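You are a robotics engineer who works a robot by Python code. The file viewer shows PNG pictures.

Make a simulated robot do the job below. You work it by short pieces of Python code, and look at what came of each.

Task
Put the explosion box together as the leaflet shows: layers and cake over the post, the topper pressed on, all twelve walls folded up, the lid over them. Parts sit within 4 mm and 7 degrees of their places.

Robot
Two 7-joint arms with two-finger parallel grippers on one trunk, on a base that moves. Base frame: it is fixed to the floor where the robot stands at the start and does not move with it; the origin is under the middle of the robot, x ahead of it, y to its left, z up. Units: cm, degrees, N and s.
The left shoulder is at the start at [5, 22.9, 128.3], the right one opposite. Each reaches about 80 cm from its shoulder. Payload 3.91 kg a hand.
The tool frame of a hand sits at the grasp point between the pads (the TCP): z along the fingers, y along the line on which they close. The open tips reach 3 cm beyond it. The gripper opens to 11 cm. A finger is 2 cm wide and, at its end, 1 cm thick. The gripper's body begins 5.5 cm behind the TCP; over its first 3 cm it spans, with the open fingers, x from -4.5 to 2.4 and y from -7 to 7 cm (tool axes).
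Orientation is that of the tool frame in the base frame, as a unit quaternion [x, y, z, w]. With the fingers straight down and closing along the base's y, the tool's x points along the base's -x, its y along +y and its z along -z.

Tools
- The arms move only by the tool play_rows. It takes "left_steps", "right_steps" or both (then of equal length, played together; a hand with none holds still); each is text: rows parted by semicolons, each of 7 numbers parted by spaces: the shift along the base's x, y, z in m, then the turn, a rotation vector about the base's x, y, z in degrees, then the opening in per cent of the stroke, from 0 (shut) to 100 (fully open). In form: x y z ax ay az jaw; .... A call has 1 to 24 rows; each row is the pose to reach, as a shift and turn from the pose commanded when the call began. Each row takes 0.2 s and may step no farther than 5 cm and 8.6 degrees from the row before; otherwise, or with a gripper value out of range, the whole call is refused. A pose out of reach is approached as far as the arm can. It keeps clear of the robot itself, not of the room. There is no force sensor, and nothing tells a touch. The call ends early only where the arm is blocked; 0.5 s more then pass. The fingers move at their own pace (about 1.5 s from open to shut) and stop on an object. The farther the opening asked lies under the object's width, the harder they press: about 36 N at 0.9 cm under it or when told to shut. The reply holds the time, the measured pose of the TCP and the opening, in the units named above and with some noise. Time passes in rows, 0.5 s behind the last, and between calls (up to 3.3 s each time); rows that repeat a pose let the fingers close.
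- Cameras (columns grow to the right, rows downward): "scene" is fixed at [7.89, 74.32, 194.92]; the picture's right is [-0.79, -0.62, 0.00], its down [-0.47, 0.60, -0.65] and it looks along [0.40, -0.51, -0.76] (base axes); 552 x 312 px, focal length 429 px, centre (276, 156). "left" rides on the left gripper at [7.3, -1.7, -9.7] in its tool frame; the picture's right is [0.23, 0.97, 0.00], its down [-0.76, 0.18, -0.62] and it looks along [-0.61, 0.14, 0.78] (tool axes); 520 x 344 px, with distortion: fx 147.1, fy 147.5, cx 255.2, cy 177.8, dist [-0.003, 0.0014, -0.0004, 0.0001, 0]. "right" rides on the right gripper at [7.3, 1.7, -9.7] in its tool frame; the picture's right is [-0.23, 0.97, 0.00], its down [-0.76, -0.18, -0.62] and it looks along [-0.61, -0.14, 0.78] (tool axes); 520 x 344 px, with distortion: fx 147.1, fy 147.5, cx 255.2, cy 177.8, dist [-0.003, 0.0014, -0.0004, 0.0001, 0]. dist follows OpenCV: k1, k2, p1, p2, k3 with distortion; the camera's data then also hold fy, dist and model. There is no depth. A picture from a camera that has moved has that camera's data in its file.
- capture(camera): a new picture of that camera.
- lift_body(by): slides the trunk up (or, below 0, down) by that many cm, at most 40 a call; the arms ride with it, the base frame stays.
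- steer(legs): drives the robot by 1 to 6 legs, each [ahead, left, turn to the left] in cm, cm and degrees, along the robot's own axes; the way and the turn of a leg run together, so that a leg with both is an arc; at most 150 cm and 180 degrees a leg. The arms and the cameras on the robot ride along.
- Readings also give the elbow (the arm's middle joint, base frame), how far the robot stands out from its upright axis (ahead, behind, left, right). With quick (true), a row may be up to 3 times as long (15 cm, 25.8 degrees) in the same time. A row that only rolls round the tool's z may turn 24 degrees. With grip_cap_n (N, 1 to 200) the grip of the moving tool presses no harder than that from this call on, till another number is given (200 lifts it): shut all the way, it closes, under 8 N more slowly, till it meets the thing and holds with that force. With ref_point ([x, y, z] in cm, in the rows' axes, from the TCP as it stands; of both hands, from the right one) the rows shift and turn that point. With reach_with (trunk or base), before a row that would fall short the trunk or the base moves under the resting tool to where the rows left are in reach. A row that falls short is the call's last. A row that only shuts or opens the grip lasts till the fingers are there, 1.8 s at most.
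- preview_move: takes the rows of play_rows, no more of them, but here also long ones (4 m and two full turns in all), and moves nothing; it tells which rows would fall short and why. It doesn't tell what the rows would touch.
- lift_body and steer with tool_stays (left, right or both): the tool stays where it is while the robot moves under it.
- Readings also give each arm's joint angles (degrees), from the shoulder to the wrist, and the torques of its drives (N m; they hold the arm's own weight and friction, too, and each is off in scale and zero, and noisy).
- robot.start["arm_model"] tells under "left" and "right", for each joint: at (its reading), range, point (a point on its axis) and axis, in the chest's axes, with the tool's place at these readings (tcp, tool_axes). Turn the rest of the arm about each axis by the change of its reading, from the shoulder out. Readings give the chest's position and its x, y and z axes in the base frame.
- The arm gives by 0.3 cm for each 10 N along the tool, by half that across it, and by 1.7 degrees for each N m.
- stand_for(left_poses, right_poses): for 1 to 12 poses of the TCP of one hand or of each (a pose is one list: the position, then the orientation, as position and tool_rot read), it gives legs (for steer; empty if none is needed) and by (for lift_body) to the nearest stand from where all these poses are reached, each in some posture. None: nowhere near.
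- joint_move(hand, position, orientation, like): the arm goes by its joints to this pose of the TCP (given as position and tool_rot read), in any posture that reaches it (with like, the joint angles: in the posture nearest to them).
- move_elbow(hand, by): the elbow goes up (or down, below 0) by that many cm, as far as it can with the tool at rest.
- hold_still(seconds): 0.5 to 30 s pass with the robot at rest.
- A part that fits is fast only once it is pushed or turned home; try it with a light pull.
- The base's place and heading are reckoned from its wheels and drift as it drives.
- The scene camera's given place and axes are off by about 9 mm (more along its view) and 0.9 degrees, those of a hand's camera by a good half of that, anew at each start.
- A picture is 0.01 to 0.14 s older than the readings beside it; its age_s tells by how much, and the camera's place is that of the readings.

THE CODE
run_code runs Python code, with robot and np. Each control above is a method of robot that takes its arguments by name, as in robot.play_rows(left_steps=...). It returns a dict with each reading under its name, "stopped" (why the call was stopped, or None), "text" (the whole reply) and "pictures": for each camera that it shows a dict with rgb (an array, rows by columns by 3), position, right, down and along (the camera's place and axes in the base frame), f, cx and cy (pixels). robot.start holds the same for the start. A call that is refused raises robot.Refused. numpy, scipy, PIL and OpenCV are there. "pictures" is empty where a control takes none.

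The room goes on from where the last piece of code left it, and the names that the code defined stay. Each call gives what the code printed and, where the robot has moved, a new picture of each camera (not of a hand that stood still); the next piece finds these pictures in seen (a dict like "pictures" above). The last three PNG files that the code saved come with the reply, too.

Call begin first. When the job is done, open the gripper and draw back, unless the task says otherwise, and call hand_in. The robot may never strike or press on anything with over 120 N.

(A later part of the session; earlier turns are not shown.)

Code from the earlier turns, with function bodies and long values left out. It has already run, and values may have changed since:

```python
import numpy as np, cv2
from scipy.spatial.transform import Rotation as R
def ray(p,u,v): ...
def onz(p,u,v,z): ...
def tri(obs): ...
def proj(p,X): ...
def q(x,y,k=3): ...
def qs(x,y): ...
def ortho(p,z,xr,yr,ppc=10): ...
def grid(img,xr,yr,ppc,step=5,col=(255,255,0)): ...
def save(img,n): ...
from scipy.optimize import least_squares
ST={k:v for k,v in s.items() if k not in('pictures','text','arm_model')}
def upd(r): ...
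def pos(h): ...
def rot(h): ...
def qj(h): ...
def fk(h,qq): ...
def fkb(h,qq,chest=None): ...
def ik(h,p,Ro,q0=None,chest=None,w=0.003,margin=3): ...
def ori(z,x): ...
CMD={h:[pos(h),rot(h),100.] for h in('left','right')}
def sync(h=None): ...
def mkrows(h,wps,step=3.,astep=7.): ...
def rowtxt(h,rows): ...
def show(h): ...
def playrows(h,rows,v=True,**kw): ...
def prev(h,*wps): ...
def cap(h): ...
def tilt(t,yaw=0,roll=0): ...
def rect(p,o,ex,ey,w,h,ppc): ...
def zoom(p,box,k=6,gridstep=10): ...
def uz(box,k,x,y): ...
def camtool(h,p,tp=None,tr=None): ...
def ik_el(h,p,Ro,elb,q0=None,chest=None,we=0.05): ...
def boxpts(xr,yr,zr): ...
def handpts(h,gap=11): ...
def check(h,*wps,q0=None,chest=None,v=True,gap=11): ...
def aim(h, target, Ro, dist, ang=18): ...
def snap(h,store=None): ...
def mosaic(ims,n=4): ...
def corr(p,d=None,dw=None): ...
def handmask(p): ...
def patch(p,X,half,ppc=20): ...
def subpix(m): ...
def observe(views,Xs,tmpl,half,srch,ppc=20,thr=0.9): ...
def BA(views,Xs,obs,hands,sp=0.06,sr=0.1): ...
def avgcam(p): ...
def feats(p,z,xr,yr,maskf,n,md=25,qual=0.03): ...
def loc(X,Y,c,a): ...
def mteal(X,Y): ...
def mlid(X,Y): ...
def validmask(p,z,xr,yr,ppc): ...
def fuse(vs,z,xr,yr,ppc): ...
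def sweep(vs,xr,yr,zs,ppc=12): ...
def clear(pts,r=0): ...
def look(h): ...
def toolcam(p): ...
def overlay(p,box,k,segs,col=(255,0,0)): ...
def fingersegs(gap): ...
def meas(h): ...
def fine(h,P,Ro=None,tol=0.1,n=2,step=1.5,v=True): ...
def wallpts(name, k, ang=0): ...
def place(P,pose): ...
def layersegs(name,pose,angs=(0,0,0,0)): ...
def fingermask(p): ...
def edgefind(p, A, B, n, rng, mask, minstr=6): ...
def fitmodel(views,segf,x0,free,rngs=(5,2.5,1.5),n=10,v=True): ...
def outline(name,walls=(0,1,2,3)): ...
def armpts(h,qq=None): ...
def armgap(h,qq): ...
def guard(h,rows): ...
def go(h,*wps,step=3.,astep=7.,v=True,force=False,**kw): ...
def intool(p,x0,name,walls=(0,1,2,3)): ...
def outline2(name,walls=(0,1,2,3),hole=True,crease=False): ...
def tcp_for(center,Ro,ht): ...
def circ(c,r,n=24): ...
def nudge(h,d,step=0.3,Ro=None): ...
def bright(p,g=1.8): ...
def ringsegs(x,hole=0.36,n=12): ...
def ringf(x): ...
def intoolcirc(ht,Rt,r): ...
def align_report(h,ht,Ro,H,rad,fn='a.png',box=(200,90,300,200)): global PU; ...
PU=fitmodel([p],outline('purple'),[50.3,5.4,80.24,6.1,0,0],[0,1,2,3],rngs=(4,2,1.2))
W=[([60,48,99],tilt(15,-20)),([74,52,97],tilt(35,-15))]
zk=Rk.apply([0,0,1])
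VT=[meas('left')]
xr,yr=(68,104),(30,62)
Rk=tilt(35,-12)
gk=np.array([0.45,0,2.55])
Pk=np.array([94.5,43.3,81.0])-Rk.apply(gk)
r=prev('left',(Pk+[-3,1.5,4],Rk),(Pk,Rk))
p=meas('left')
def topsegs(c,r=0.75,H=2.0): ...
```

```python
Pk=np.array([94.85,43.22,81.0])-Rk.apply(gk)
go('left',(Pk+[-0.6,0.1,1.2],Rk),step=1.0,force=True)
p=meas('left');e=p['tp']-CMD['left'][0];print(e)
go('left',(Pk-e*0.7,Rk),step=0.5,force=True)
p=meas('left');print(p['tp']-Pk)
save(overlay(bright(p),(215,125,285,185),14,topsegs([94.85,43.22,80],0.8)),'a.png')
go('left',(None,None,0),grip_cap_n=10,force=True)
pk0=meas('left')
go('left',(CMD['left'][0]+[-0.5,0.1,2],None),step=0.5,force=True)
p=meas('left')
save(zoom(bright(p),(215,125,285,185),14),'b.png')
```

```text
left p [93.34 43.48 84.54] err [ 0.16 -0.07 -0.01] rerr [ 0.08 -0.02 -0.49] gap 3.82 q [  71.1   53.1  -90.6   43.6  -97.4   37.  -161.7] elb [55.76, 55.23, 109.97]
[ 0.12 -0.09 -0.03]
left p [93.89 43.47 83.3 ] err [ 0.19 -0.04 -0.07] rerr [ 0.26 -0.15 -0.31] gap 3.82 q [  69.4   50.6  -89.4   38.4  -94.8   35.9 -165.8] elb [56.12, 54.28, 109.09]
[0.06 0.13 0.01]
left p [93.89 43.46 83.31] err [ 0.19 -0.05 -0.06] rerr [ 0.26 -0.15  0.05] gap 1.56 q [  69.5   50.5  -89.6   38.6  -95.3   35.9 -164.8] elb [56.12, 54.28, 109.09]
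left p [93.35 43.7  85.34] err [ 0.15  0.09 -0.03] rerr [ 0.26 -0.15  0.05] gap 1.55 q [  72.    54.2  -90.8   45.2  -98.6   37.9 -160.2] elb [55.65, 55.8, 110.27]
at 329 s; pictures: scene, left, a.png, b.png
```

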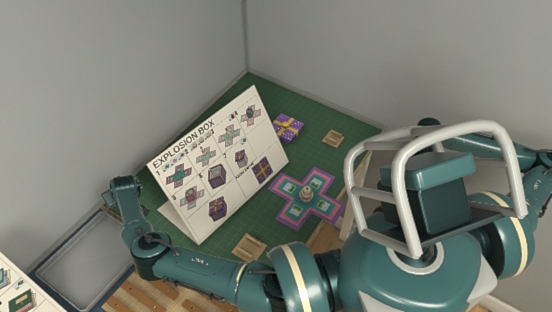

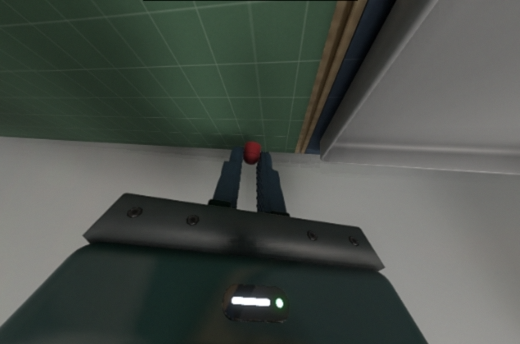

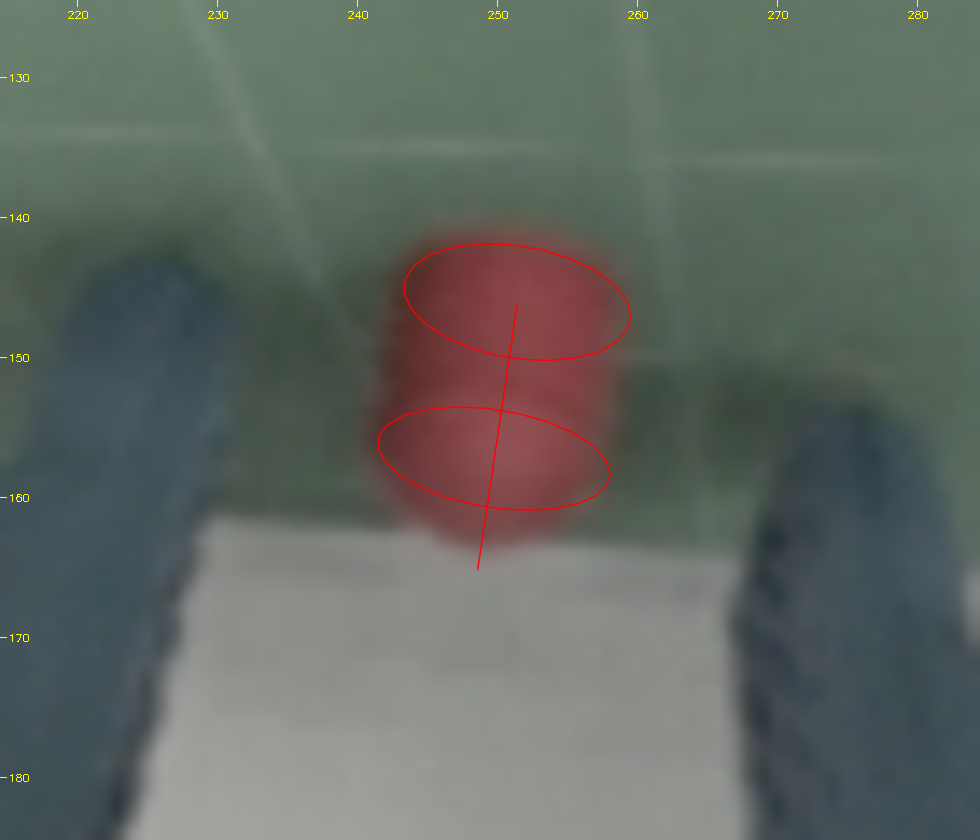

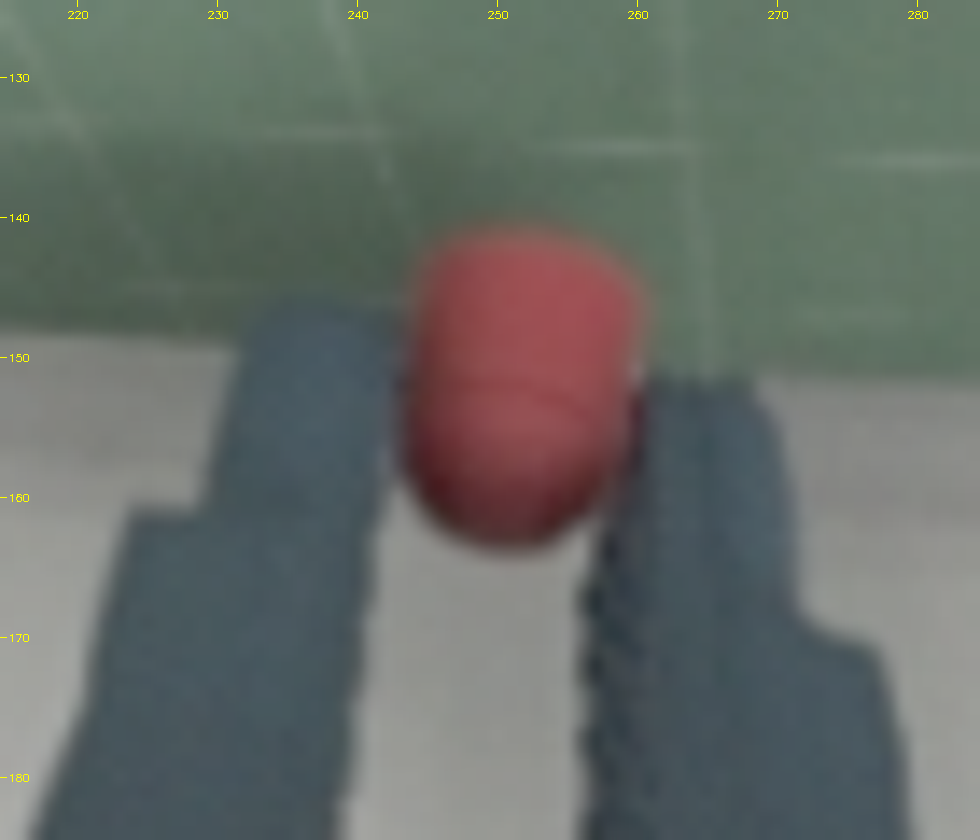

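```python
go('left',([89,48,90],None),([82,52,93],None),step=2,force=True)
go('left',([68,52,96],None))
r=upd(robot.lift_body(by=4));sync()
r=upd(robot.steer(legs=[[0,0,34]]));print(r['stopped'],ST['robot x, y, heading'],ST['chest position'],ST['right_elbow']);sync();show('left');show('right')
go('right',([54,12,96],tilt(0,0)))
upd(robot.move_elbow(hand='right',by=-5));show('right')
```

```text
left p [82.28 51.98 93.01] err [ 0.28 -0.02  0.01] rerr [ 0.23 -0.14  0.16] gap 1.55 q [  82.    87.1  -94.9   90.1 -110.4   46.4 -145. ] elb [46.98, 70.39, 115.75]
left p [68.02 52.17 95.77] err [ 0.02  0.17 -0.23] rerr [ 0.23 -0.14  0.16] gap 1.55 q [  84.2  108.7  -95.6  124.9 -121.2   54.2 -130.7] elb [37.23, 75.97, 116.45]
None [10.08, 30.61, 0.4] [9.75, 30.49, 120.0] [28.84, -19.61, 114.74]
left p [45.46 81.22 99.81] err [0. 0. 0.] rerr [0. 0. 0.] gap 1.55 q [  83.4  108.8  -94.6  124.9 -120.8   54.1 -130.8] elb [6.39, 83.42, 120.81]
right p [47.16  4.16 97.72] err [0. 0. 0.] rerr [0. 0. 0.] gap 10.98 q [ 66.6  65.1 -69.6 123.2  81.5 -94.4  56.6] elb [28.84, -19.61, 114.74]
right p [54.31 12.15 96.08] err [0.31 0.15 0.08] rerr [ 0.23  0.11 -0.23] gap 10.98 q [ 68.7  44.1 -72.1 106.1  76.4 -96.7  59.4] elb [37.5, -12.36, 112.02]
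right p [54.3  12.12 96.08] err [0.3  0.12 0.08] rerr [0.   0.11 0.11] gap 10.98 q [  57.    40.1  -56.9  106.2   68.4 -106.    56.1] elb [36.4, -10.84, 107.62]
at 338 s; pictures: scene, right, left
```

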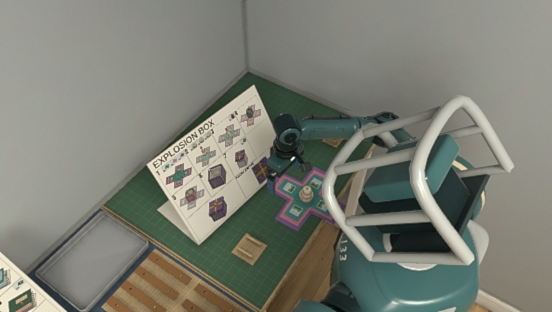

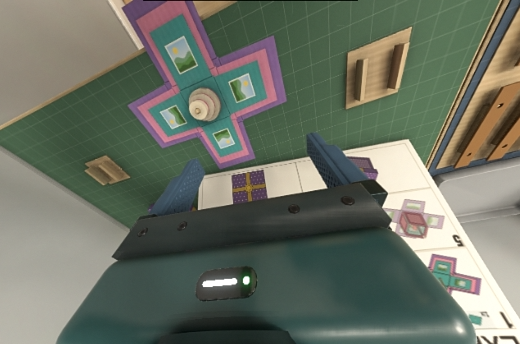

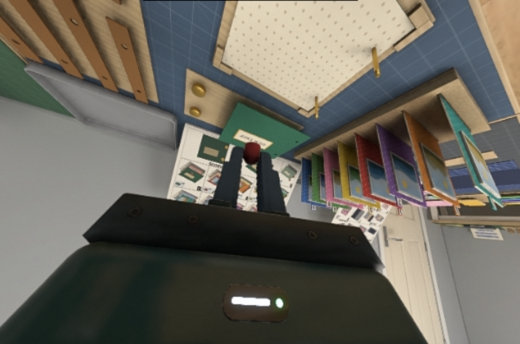

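```python
go('left',([52,58,97],tilt(35,10)))
r=upd(robot.steer(legs=[[-4,-13.5,0]]));print(r['stopped'],ST['robot x, y, heading'],ST['chest position'],ST['right_elbow']);sync();show('left');show('right')
go('right',([52,-12,95],tilt(0,0)))
Rk2=R.from_euler('z',10,degrees=True)*pk0['rot']
Pk2=np.array([55,21.5,pk0['tp'][2]])
go('left',(Pk2+[0,0,7],Rk2))
p=meas('left')
xr,yr=(40,66),(8,38)
save(grid(ortho(p,80,xr,yr,20),xr,yr,20),'a.png')
```

```text
left p [51.99 58.05 97.14] err [-0.01  0.05  0.14] rerr [-0.13  0.05 -0.05] gap 1.55 q [  83.6   70.4  -99.   133.9 -137.2   73.4  -97.6] elb [26.66, 81.97, 117.81]
None [6.44, 16.87, 0.7] [5.99, 16.59, 119.64] [33.11, -24.84, 107.13]
left p [48.01 44.29 97.07] err [0. 0. 0.] rerr [0. 0. 0.] gap 1.55 q [  83.5   70.5  -99.   133.9 -137.2   73.2  -97.7] elb [22.7, 68.23, 118.06]
right p [50.45 -1.72 96.09] err [0. 0. 0.] rerr [0. 0. 0.] gap 10.98 q [  57.6   40.1  -56.7  106.4   68.9 -106.4   56.3] elb [33.11, -24.84, 107.13]
right p [ 51.93 -11.81  95.1 ] err [-0.07  0.19  0.1 ] rerr [0.11 0.11 0.23] gap 10.98 q [ 57.3  54.1 -57.1 102.   72.9 -98.8  41.4] elb [28.31, -30.2, 110.05]
left p [54.95 21.53 90.48] err [-0.05  0.03  0.11] rerr [0.19 0.04 0.06] gap 1.55 q [  76.    24.3  -99.9  105.5 -142.8   76.3  -90.5] elb [38.76, 50.92, 112.03]
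at 346 s; pictures: scene, right, left, a.png
```

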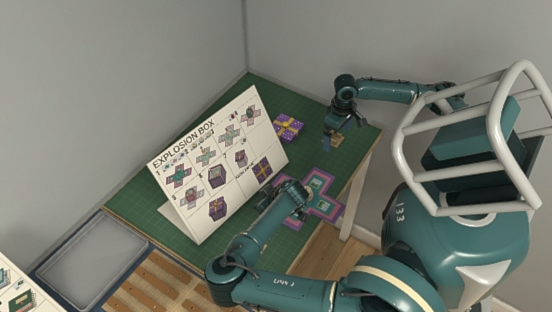

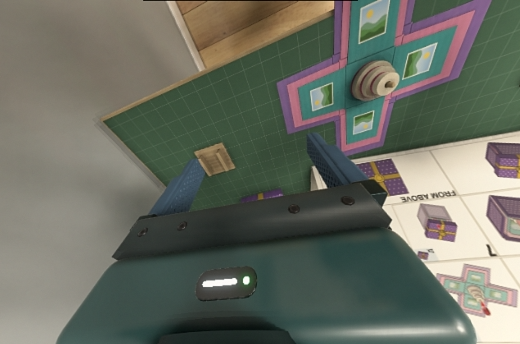

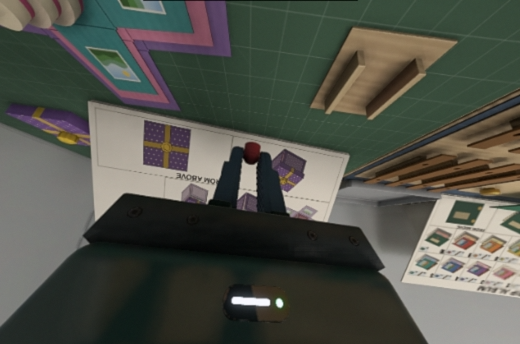

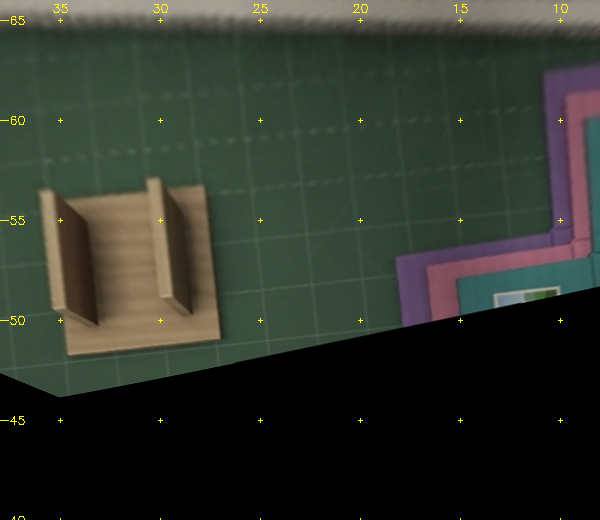

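```python
p=fine('left',Pk2+[0,0,0.6],Rk2,step=1.2)
nudge('left',[0,0,Pk2[2]-p['tp'][2]-0.02],step=0.15)
p=meas('left');print(p['tp']-Pk2)
go('left',(None,None,35))
nudge('left',[-1.5,0,4],step=1)
Rv=tilt(0,96)
p=fine('left',[56.1,21.4,87],Rv,step=2)
def redfit(p,c0,H=1.93,r=0.8):
    # centre of the upright topper from its silhouette
    im=p['rgb'].astype(float);u,v=proj(p,[c0[0],c0[1],c0[2]+1])[0].astype(int);W_=22
    sub=im[v-W_:v+W_,u-W_:u+W_];m=np.clip(((sub[...,0]-np.maximum(sub[...,1],sub[...,2]))/(sub.sum(2)+30)-0.02)/0.12,0,1)
    m=(m>0.5).astype(np.uint8);n,l,st,ce=cv2.connectedComponentsWithStats(m);i=1+st[1:,4].argmax();obs=ce[i]+[u-W_,v-W_]
    def cen(c):
        pts=np.vstack([circ(c,r)]+[circ([c[0],c[1],c[2]+H-r+r*np.sin(a)],r*np.cos(a)) for a in np.linspace(0,1.5,7)])
        M=cv2.moments(cv2.convexHull(proj(p,pts).astype(np.float32)));return np.array([M['m10'],M['m01']])/M['m00'],M['m00']
    rr=least_squares(lambda xy:cen(np.r_[xy,c0[2]])[0]-obs,c0[:2],diff_step=1e-3)
    c=np.r_[rr.x,c0[2]];print('topper',c,'area',st[i,4],round(cen(c)[1]));return c
ct=redfit(p,[56.1,21.4,80])
save(overlay(bright(p),(220,115,290,175),14,topsegs(ct,0.8,1.93)),'a.png')
```

```text
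left at [54.92 21.52 84.02] err [-0.08  0.02  0.04] rerr [0.19 0.04 0.06] gap 1.55 elb [38.24, 49.48, 109.2]
[0.1  0.05 0.14]
left p [55.07 21.66 83.44] err [0.07 0.16 0.13] rerr [0.19 0.04 0.06] gap 3.83 q [  69.3   22.  -104.    98.  -150.3   70.   -87.9] elb [38.25, 49.37, 108.71]
left at [56.13 21.5  87.04] err [0.03 0.1  0.04] rerr [0.08 0.09 0.08] gap 3.83 elb [37.98, 45.31, 105.67]
topper [56.01 21.6  80.  ] area 202 194
at 355 s; pictures: scene, left, a.png
```

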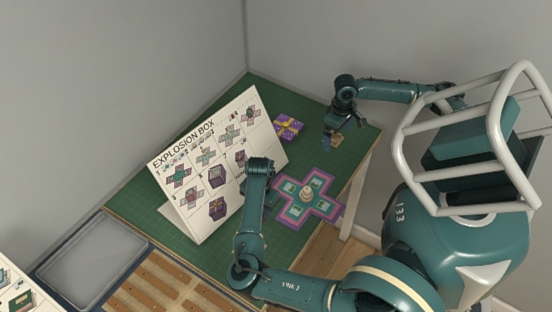

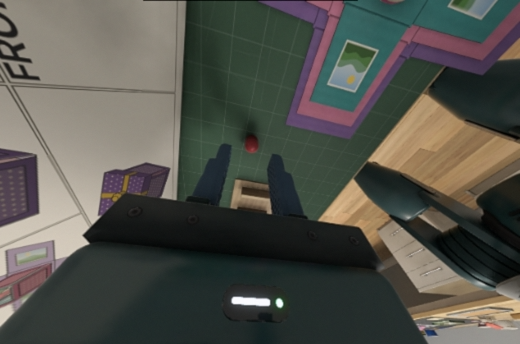

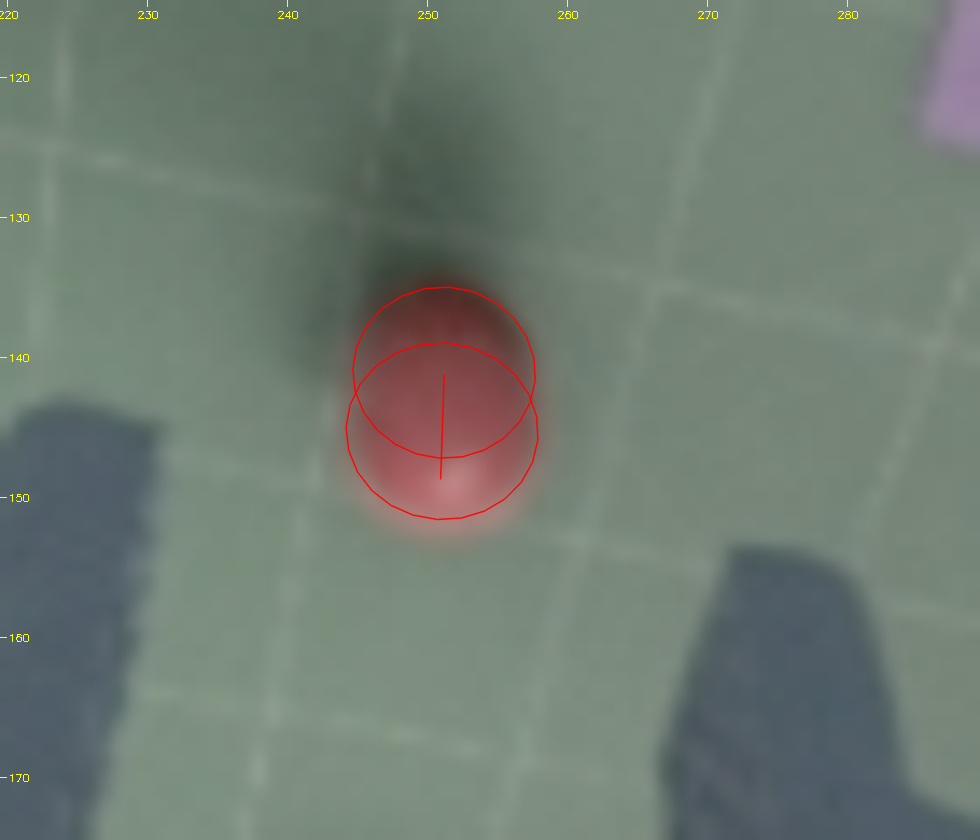

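```python
p=fine('left',[ct[0],ct[1],83.3],Rv,step=0.8,tol=0.08)
ct=redfit(p,ct)
go('left',(None,None,0),grip_cap_n=25)
p=meas('left');ct=redfit(p,ct)
hb=p['rot'].inv().apply(ct-p['tp']);print('topper bottom in tool',hb)
save(overlay(bright(p),(220,125,290,185),14,topsegs(ct,0.8,1.93)),'b.png')
nudge('left',[0,0,8],step=1.5)
go('left',(tcp_for([50.3,5.4,87.5],Rv,hb),Rv),step=2)
p=meas('left')
PU=fitmodel([p],outline('purple'),[50.3,5.4,80.24,6.1,0,0],[0,1,2,3],rngs=(6,3,1.5,1.2))
xs_=fitmodel([p],ringf,[PU[0],PU[1],84.55,1.21],[0,1],rngs=(2,1.5,1.2),n=2)
bt=p['tp']+p['rot'].apply(hb)
save(overlay(bright(p),(215,110,290,185),13,topsegs(bt,0.8,1.93)+[circ([PU[0],PU[1],84.55],1.21),circ([PU[0],PU[1],85.4],0.28)]),'a.png')
```

```text
left at [55.97 21.53 83.16] err [-0.05 -0.07 -0.14] rerr [ 0.08  0.09 -0.09] gap 3.83 elb [37.16, 44.94, 104.18]
topper [56.01 21.5  80.  ] area 292 297
left p [55.91 21.55 83.16] err [-0.1  -0.05 -0.14] rerr [ 0.08  0.09 -0.09] gap 1.53 q [  58.6   12.9  -73.4   71.8 -121.6   88.2  -29.6] elb [37.16, 44.94, 104.18]
topper [55.97 21.47 80.  ] area 293 297
topper bottom in tool [ 0.06 -0.    3.17]
GUARD left (8, array([13. , 32.6, 46. ,  7.7]), array([20.1, 37.1, 47.5, 20. ]), 0.0, np.float64(-1.2)) (8, array([13. , 32.6, 46. ,  7.7]), array([20.1, 37.1, 47.5, 20. ]), 0.0, np.float64(-1.2))
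Traceback (most recent call last):
  File "code82", line 9, in <module>
    go('left',(tcp_for([50.3,5.4,87.5],Rv,hb),Rv),step=2)
    ~~^^^^^^^^^^^^^^^^^^^^^^^^^^^^^^^^^^^^^^^^^^^^^^^^^^^
  File "code46", line 26, in go
    if bad: print('GUARD',h,bad[0],bad[-1]);raise RuntimeError('guard')
                                            ^^^^^^^^^^^^^^^^^^^^^^^^^^^
RuntimeError: guard
at 361 s; pictures: scene, left, b.png
```

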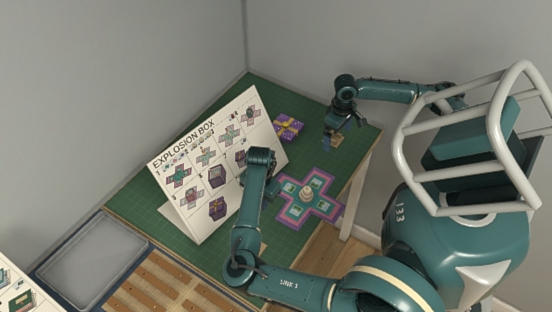

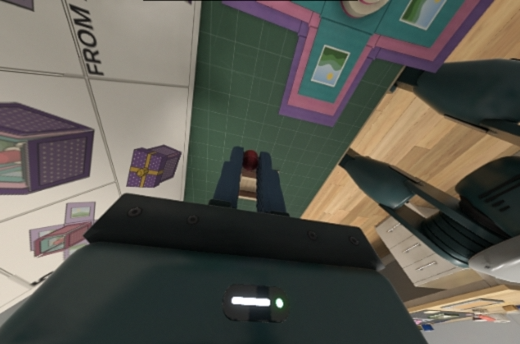

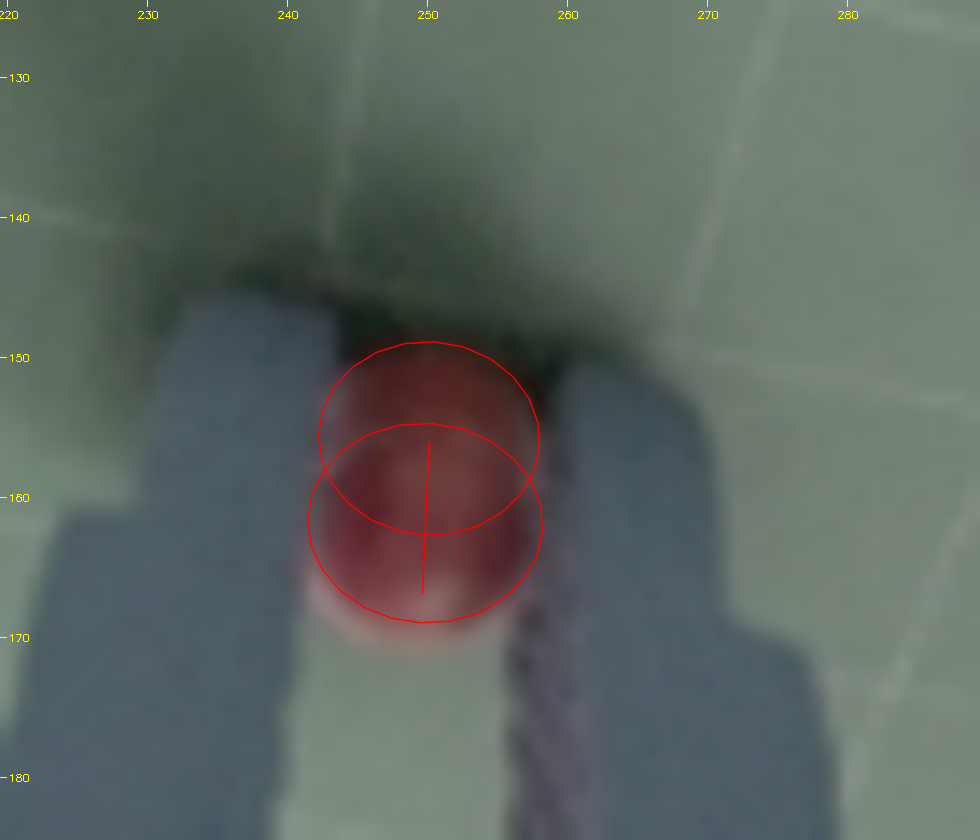

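```python
upd(robot.move_elbow(hand='right',by=-4));
go('right',([58,-18,95],tilt(0,0)))
go('left',(tcp_for([50.3,5.4,87.0],Rv,hb),Rv),step=2)
def topalign(fn='a.png'):
    global PU
    p=meas('left')
    PU=fitmodel([p],outline('purple'),PU,[0,1,2,3],rngs=(6,3,1.5,1.2),v=False)
    bt=p['tp']+p['rot'].apply(hb);d=PU[:2]-bt[:2]
    print('purple',PU[:4],'topper bottom',bt,'shift',d,'above base top',round(bt[2]-PU[2],2),'torq',ST['left_joint torques'][:4])
    dz=PU[2]-80.24
    save(overlay(bright(p),(215,110,290,185),13,topsegs(bt,0.8,1.93)+[circ([PU[0],PU[1],84.55+dz],1.21),circ([PU[0],PU[1],85.4+dz],0.28)]),fn)
    return d,bt[2]-PU[2],p
d,hz,p=topalign()
```

```text
right p [ 57.82 -17.99  95.23] err [-0.18  0.01  0.23] rerr [0.11 0.23 0.23] gap 10.98 q [  55.8   48.1  -46.5   82.7   65.6 -102.5   23.5] elb [30.01, -28.1, 108.17]
left p [50.39  5.26 90.23] err [ 0.1  -0.2   0.06] rerr [ 0.16  0.01 -0.09] gap 1.52 q [  64.8   -9.5  -75.2   65.7 -120.5   96.   -14.1] elb [38.35, 32.42, 107.04]
purple [50.44  5.52 80.19  6.45] topper bottom [50.38  5.22 87.06] shift [0.06 0.3 ] above base top 6.87 torq [13.53, -4.6, 4.64, 3.71]
at 365 s; pictures: scene, right, left, a.png
```

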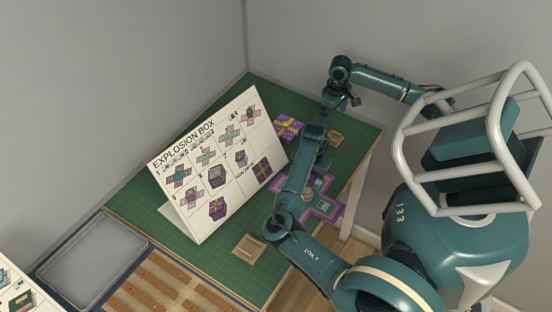

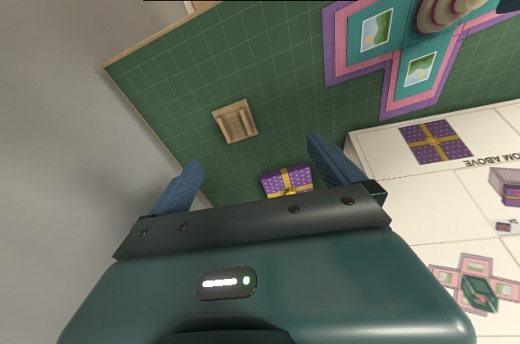

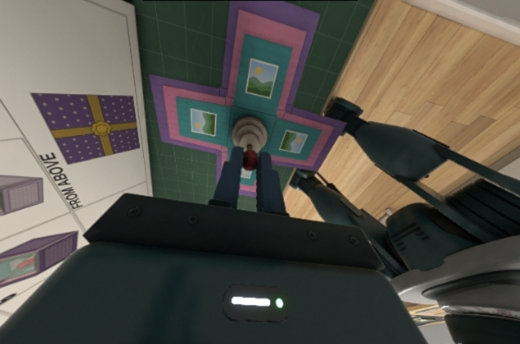

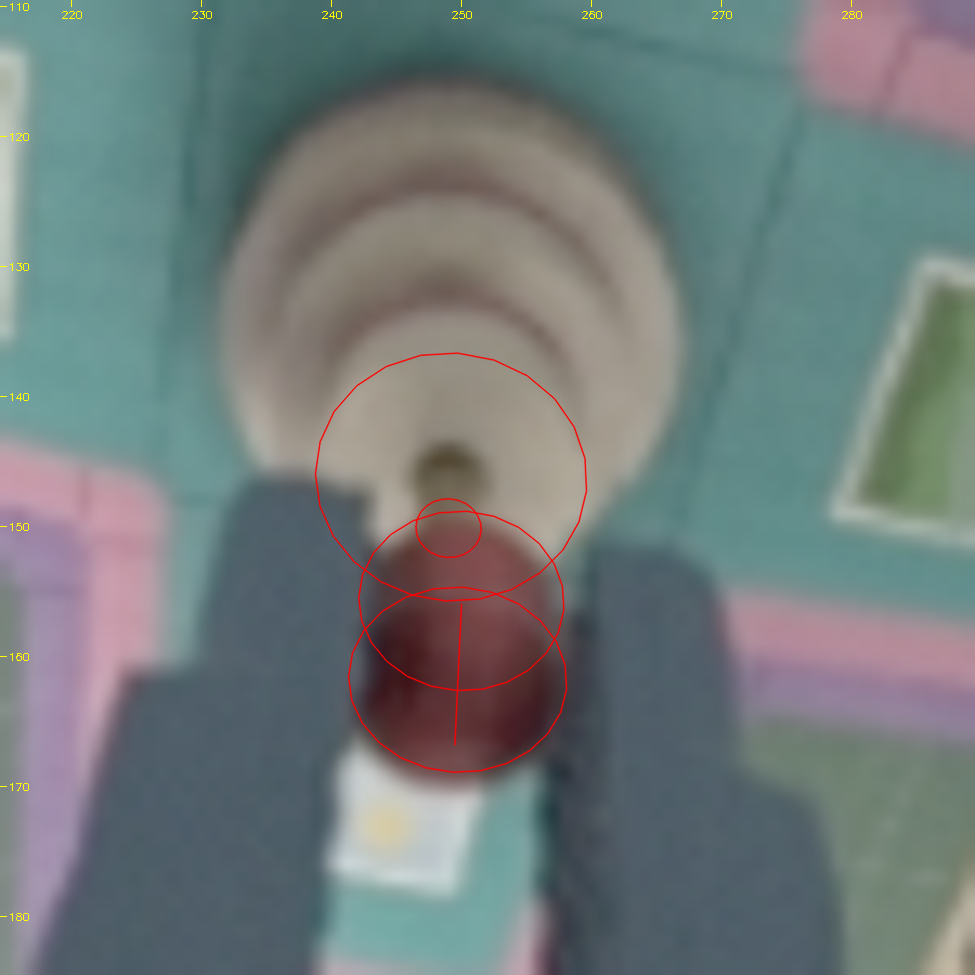

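```python
hb=np.array([0.02,0.0,3.17])
nudge('left',[0.05,0.25,-1.2],step=0.3)
d,hz,p=topalign()
for i in range(3):
    if np.abs(d).max()<0.05: break
    nudge('left',[d[0]*.7,d[1]*.7,0]);d,hz,p=topalign()
```

```text
purple [50.39  5.45 80.23  6.47] topper bottom [50.38  5.35 85.98] shift [0.01 0.09] above base top 5.75 torq [12.9, -5.25, 4.38, 3.29]
purple [50.45  5.56 80.18  6.49] topper bottom [50.39  5.57 85.81] shift [ 0.06 -0.01] above base top 5.63 torq [13.13, -4.61, 4.68, 3.49]
purple [50.45  5.56 80.17  6.5 ] topper bottom [50.39  5.58 85.8 ] shift [ 0.06 -0.02] above base top 5.63 torq [13.23, -4.91, 4.61, 3.46]
purple [50.46  5.51 80.18  6.56] topper bottom [50.49  5.63 85.8 ] shift [-0.03 -0.12] above base top 5.62 torq [13.77, -4.9, 4.9, 3.26]
at 367 s; pictures: scene, left, a.png
```

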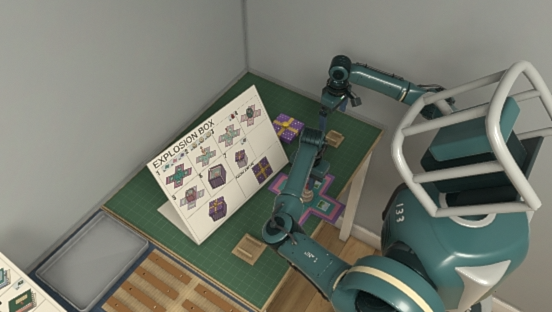

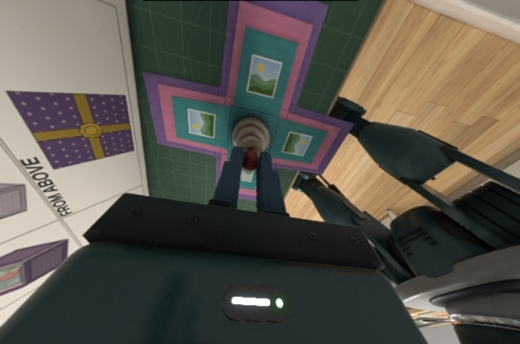

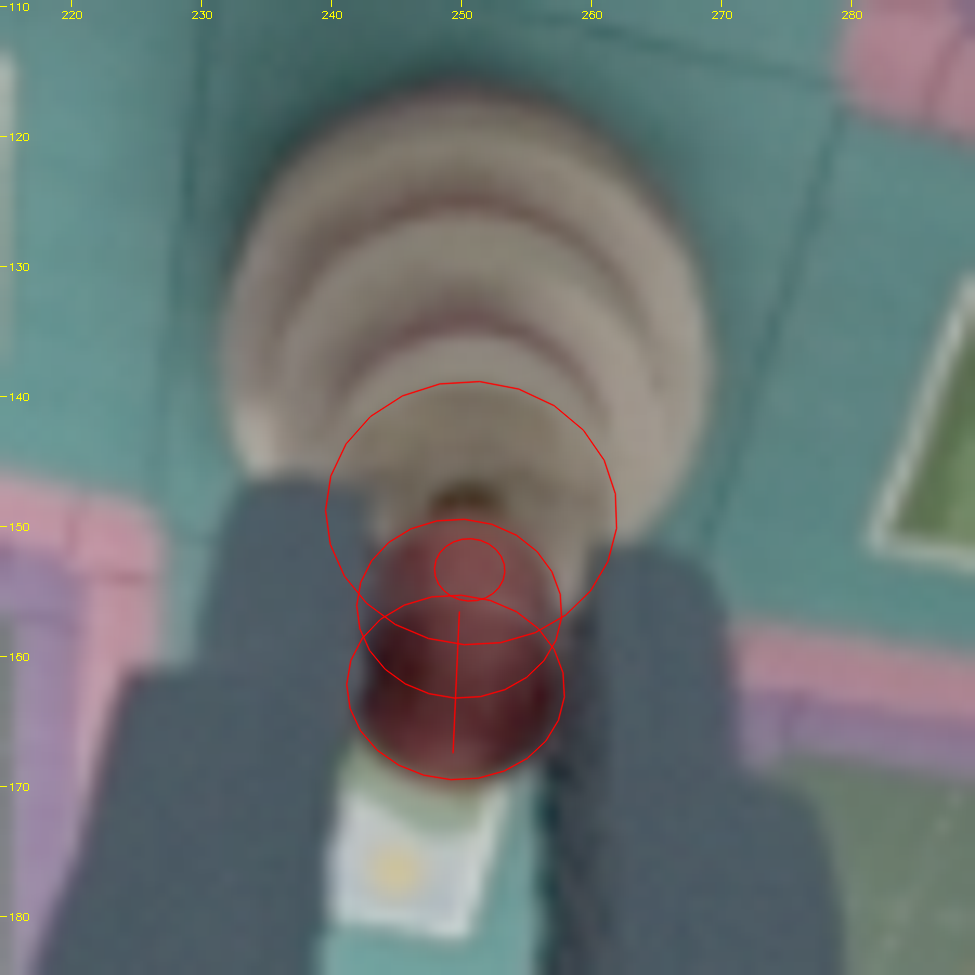

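```python
nudge('left',[-0.02,-0.07,-0.15]);d,hz,p=topalign()
for i in range(3):
    nudge('left',[d[0]*.5,d[1]*.5,-0.25],step=0.12);d,hz,p=topalign();print('  cmd z',CMD['left'][0][2],'z',p['tp'][2])
```

```text
purple [50.38  5.52 80.15  6.52] topper bottom [50.4   5.46 85.67] shift [-0.02  0.06] above base top 5.53 torq [12.99, -5.81, 4.38, 3.46]
purple [50.41  5.6  80.16  6.39] topper bottom [50.31  5.63 85.4 ] shift [ 0.1  -0.02] above base top 5.24 torq [13.07, -4.91, 4.68, 3.76]
  cmd z 88.5726356867608 z 88.57422299815175
purple [50.41  5.51 80.2   6.53] topper bottom [50.42  5.55 85.18] shift [-0.02 -0.04] above base top 4.98 torq [12.97, -6.05, 4.38, 3.34]
  cmd z 88.3226356867608 z 88.35472299815174
purple [50.35  5.57 80.21  6.5 ] topper bottom [50.33  5.6  84.97] shift [ 0.02 -0.03] above base top 4.76 torq [13.06, -6.08, 4.48, 3.36]
  cmd z 88.0726356867608 z 88.13872299815176
at 370 s; pictures: scene, left, a.png
```

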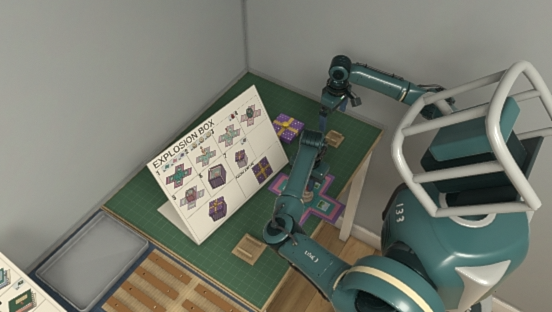

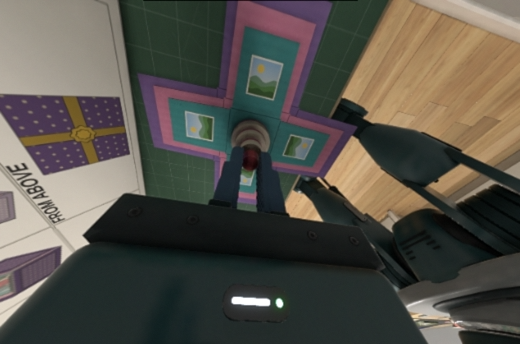

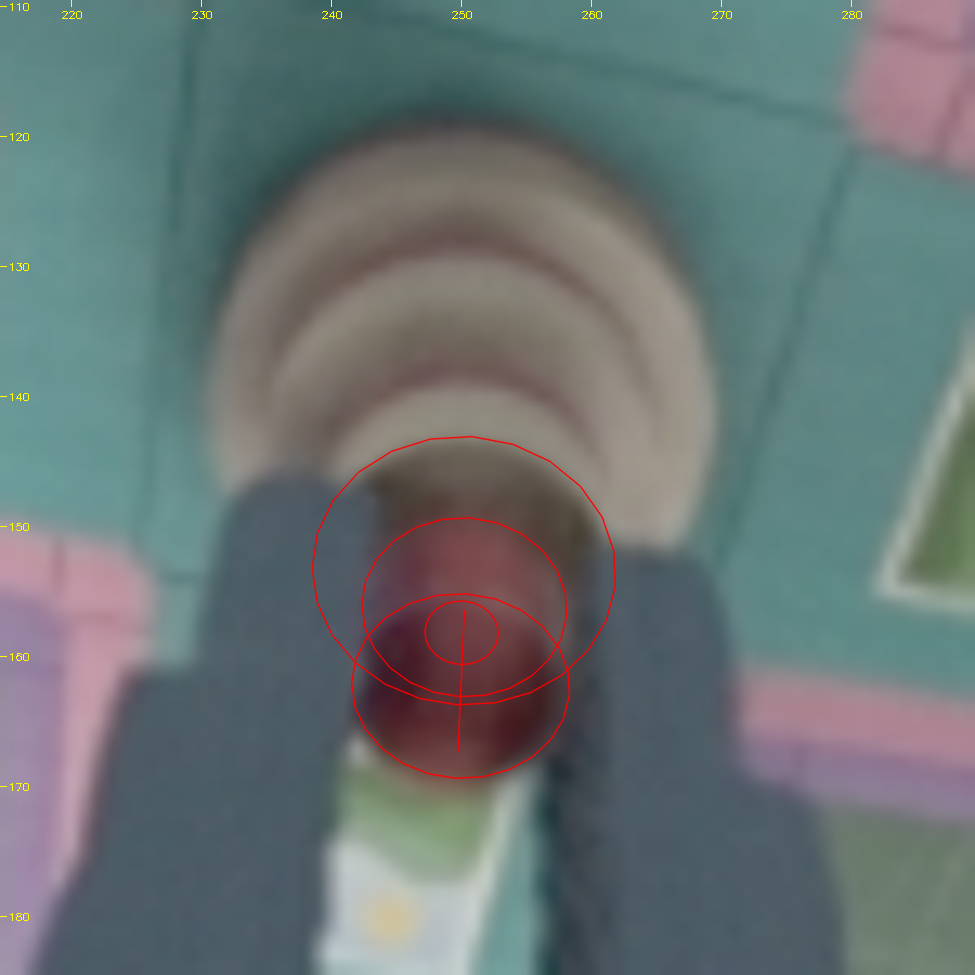

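```python
for i in range(8):
    nudge('left',[0,0,-0.15],step=0.08);d,hz,p=topalign();print('  cmd z',round(CMD['left'][0][2],2),'z',round(p['tp'][2],2))
    if ST['left_joint torques'][0]<13.05-6: break
```

```text
purple [50.47  5.58 80.12  6.53] topper bottom [50.44  5.63 84.81] shift [ 0.03 -0.05] above base top 4.69 torq [12.78, -4.73, 4.5, 3.7]
  cmd z 87.92 z 87.98
purple [50.5   5.61 80.15  6.49] topper bottom [50.47  5.63 84.61] shift [ 0.03 -0.02] above base top 4.46 torq [12.96, -5.8, 4.44, 3.35]
  cmd z 87.77 z 87.78
purple [50.43  5.65 80.12  6.63] topper bottom [50.41  5.64 84.55] shift [0.03 0.01] above base top 4.43 torq [11.99, -6.51, 3.57, 3.0]
  cmd z 87.62 z 87.72
purple [50.47  5.64 80.13  6.64] topper bottom [50.44  5.64 84.59] shift [0.02 0.  ] above base top 4.45 torq [11.51, -6.08, 3.05, 2.73]
  cmd z 87.47 z 87.76
purple [50.47  5.64 80.14  6.63] topper bottom [50.44  5.61 84.58] shift [0.04 0.02] above base top 4.44 torq [9.14, -5.71, 2.32, 2.48]
  cmd z 87.32 z 87.74
purple [50.47  5.63 80.14  6.64] topper bottom [50.44  5.62 84.58] shift [0.02 0.01] above base top 4.44 torq [9.33, -5.19, 2.16, 2.51]
  cmd z 87.17 z 87.75
purple [50.42  5.61 80.17  6.46] topper bottom [50.41  5.53 84.43] shift [0.   0.09] above base top 4.26 torq [8.65, -5.42, 1.7, 2.06]
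  cmd z 87.02 z 87.6
purple [50.42  5.61 80.17  6.43] topper bottom [50.39  5.51 84.39] shift [0.03 0.1 ] above base top 4.22 torq [8.3, -3.76, 1.37, 1.27]
  cmd z 86.87 z 87.56
at 376 s; pictures: scene, left, a.png
```

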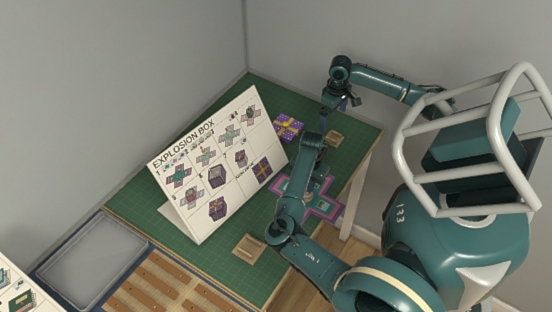

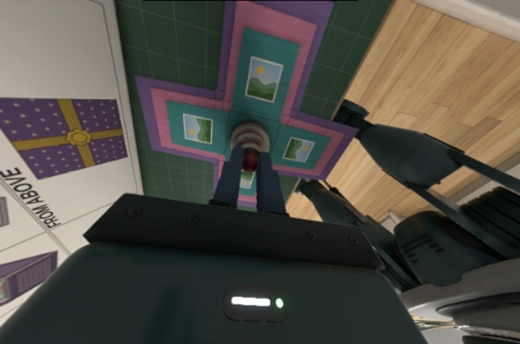

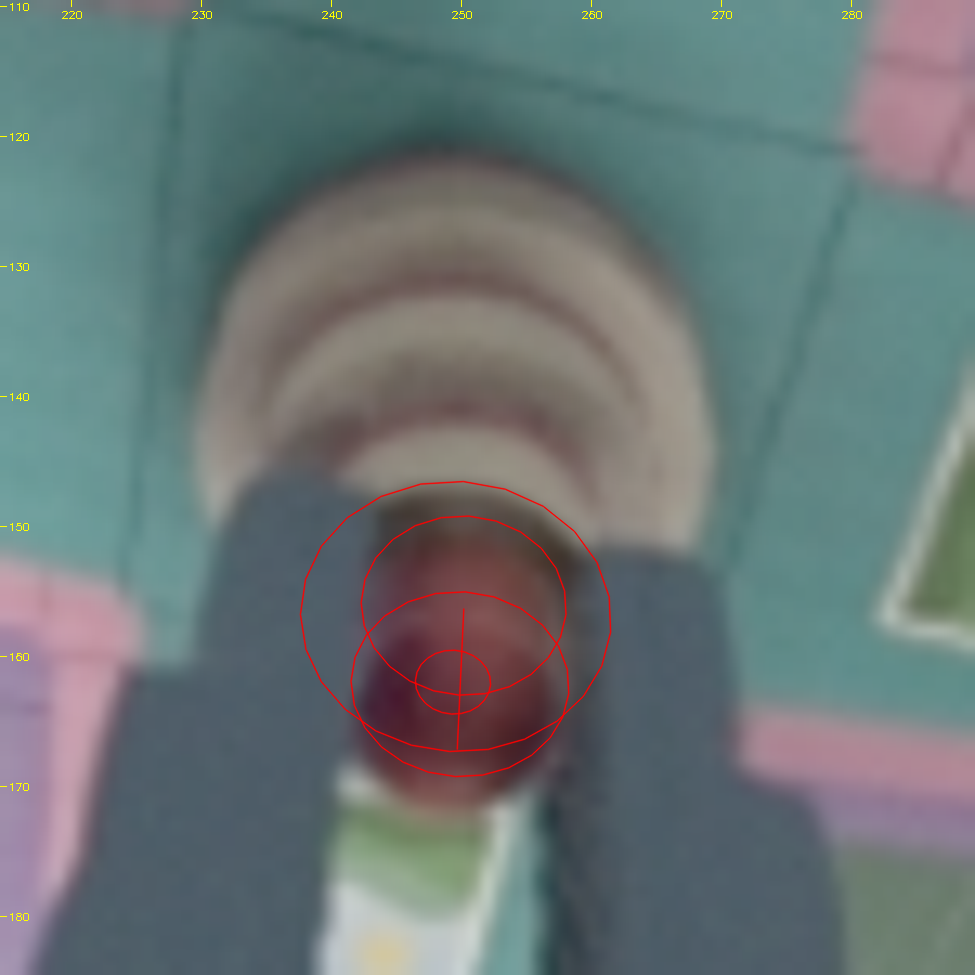

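```python
z0=p['tp'][2]
nudge('left',[0,0,z0-CMD['left'][0][2]],step=0.15);d,hz,pA=topalign('b.png');print(pA['tp'])
nudge('left',[0,0,0.6],step=0.1);d,hz,pB=topalign();print(pB['tp'])
```

```text
purple [50.47  5.67 80.15  6.46] topper bottom [50.45  5.58 84.4 ] shift [0.02 0.1 ] above base top 4.25 torq [13.54, -5.39, 4.23, 3.85]
[50.45  5.6  87.57]
purple [50.39  5.56 80.53  6.57] topper bottom [50.4   5.49 84.88] shift [-0.01  0.07] above base top 4.35 torq [13.96, -5.04, 4.88, 3.87]
[50.41  5.5  88.05]
at 378 s; pictures: scene, left, b.png, a.png
```

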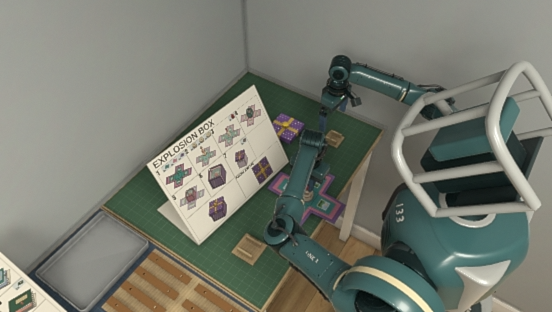

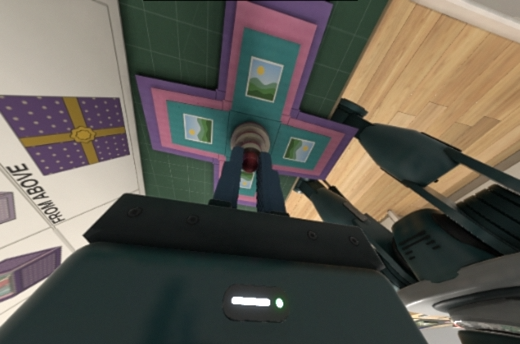

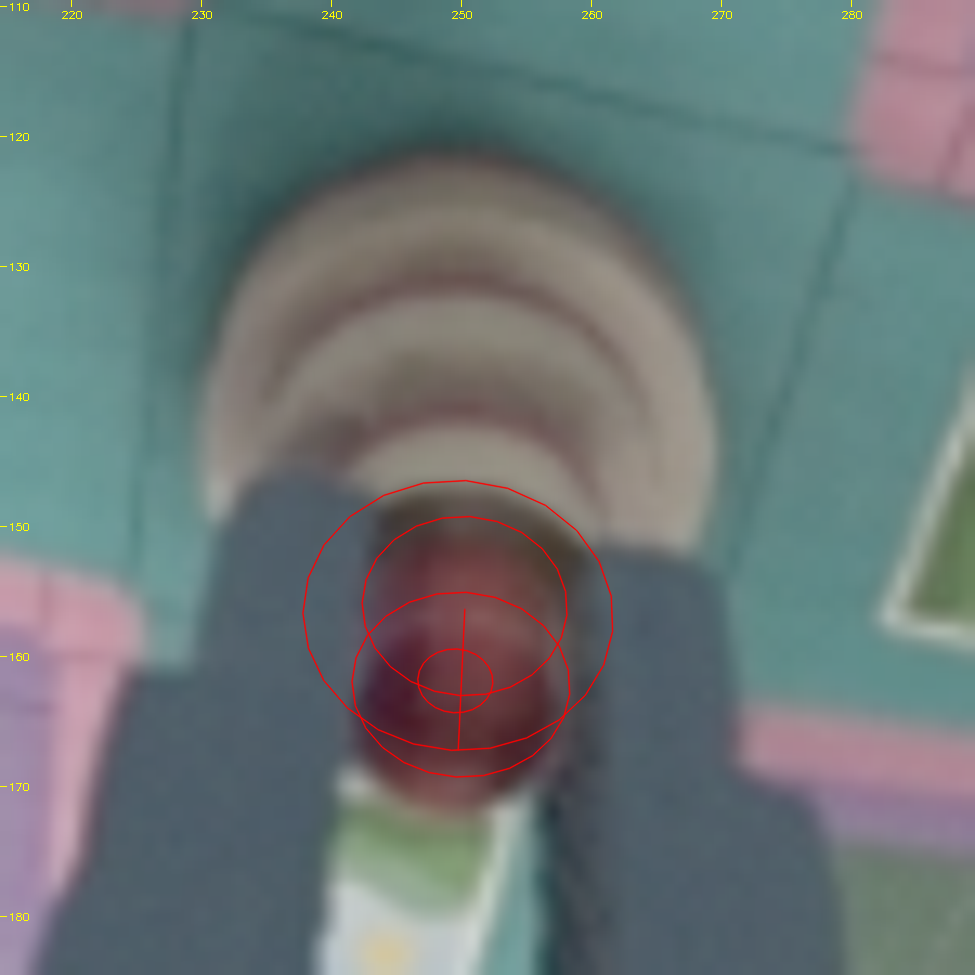

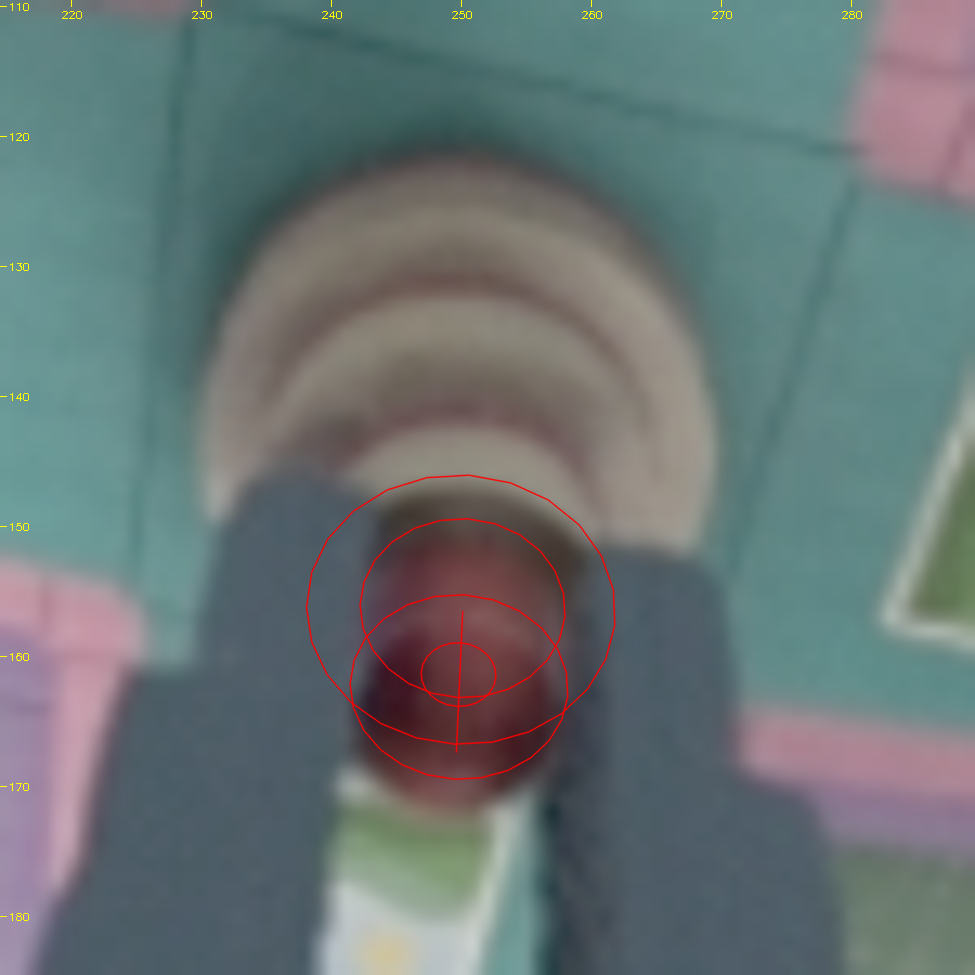

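```python
nudge('left',[0,0,-0.5],step=0.1)
go('left',(None,None,32))
nudge('left',[0,0,6],step=1.2)
go('left',([47,34,97],tilt(0,60),100))
go('right',([54,-6,94],tilt(0,-83.5),56))
p=fine('right',[51.1,-1,90],tilt(0,-83.5),n=0,step=2)
POSE={}
for nm,z in(('purple',80.15),('pink',80.3),('teal',80.45)): POSE[nm]=fitmodel([p],outline(nm),[50.4,5.55,z,6.5,0,0],[0,1,2,3],rngs=(3,2,1.2))
save(zoom(p,(150,0,350,180),5),'a.png')
```

```text
left p [50.54  5.63 87.68] err [ 0.1  -0.05  0.02] rerr [ 0.08  0.09 -0.09] gap 3.52 q [  62.4   -9.3  -75.8   64.2 -122.6   93.7  -15.6] elb [37.81, 32.83, 105.64]
left p [46.91 33.85 97.1 ] err [-0.09 -0.15  0.1 ] rerr [-0.11  0.2  -0.25] gap 10.96 q [  68.9   44.3  -71.8  113.5 -102.5   98.7  -54.9] elb [32.72, 60.2, 111.88]
right p [54.06 -5.75 94.04] err [0.06 0.25 0.04] rerr [-0.25  0.07 -0.01] gap 6.47 q [  54.4   40.6  -52.3   97.    64.5 -104.7  128.2] elb [31.83, -24.99, 106.38]
right at [51.03 -0.77 90.08] err [-0.07  0.23  0.08] rerr [-0.25  0.07 -0.18] gap 6.15 elb [31.62, -22.94, 103.55]
fit [50.45  5.67 80.32  6.47  0.    0.  ] n 79 med 0.08
fit [50.47  5.65 80.4   6.25  0.    0.  ] n 90 med 0.12
fit [50.49  5.65 80.4   6.4   0.    0.  ] n 100 med 0.19
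at 388 s; pictures: scene, right, left, a.png
```

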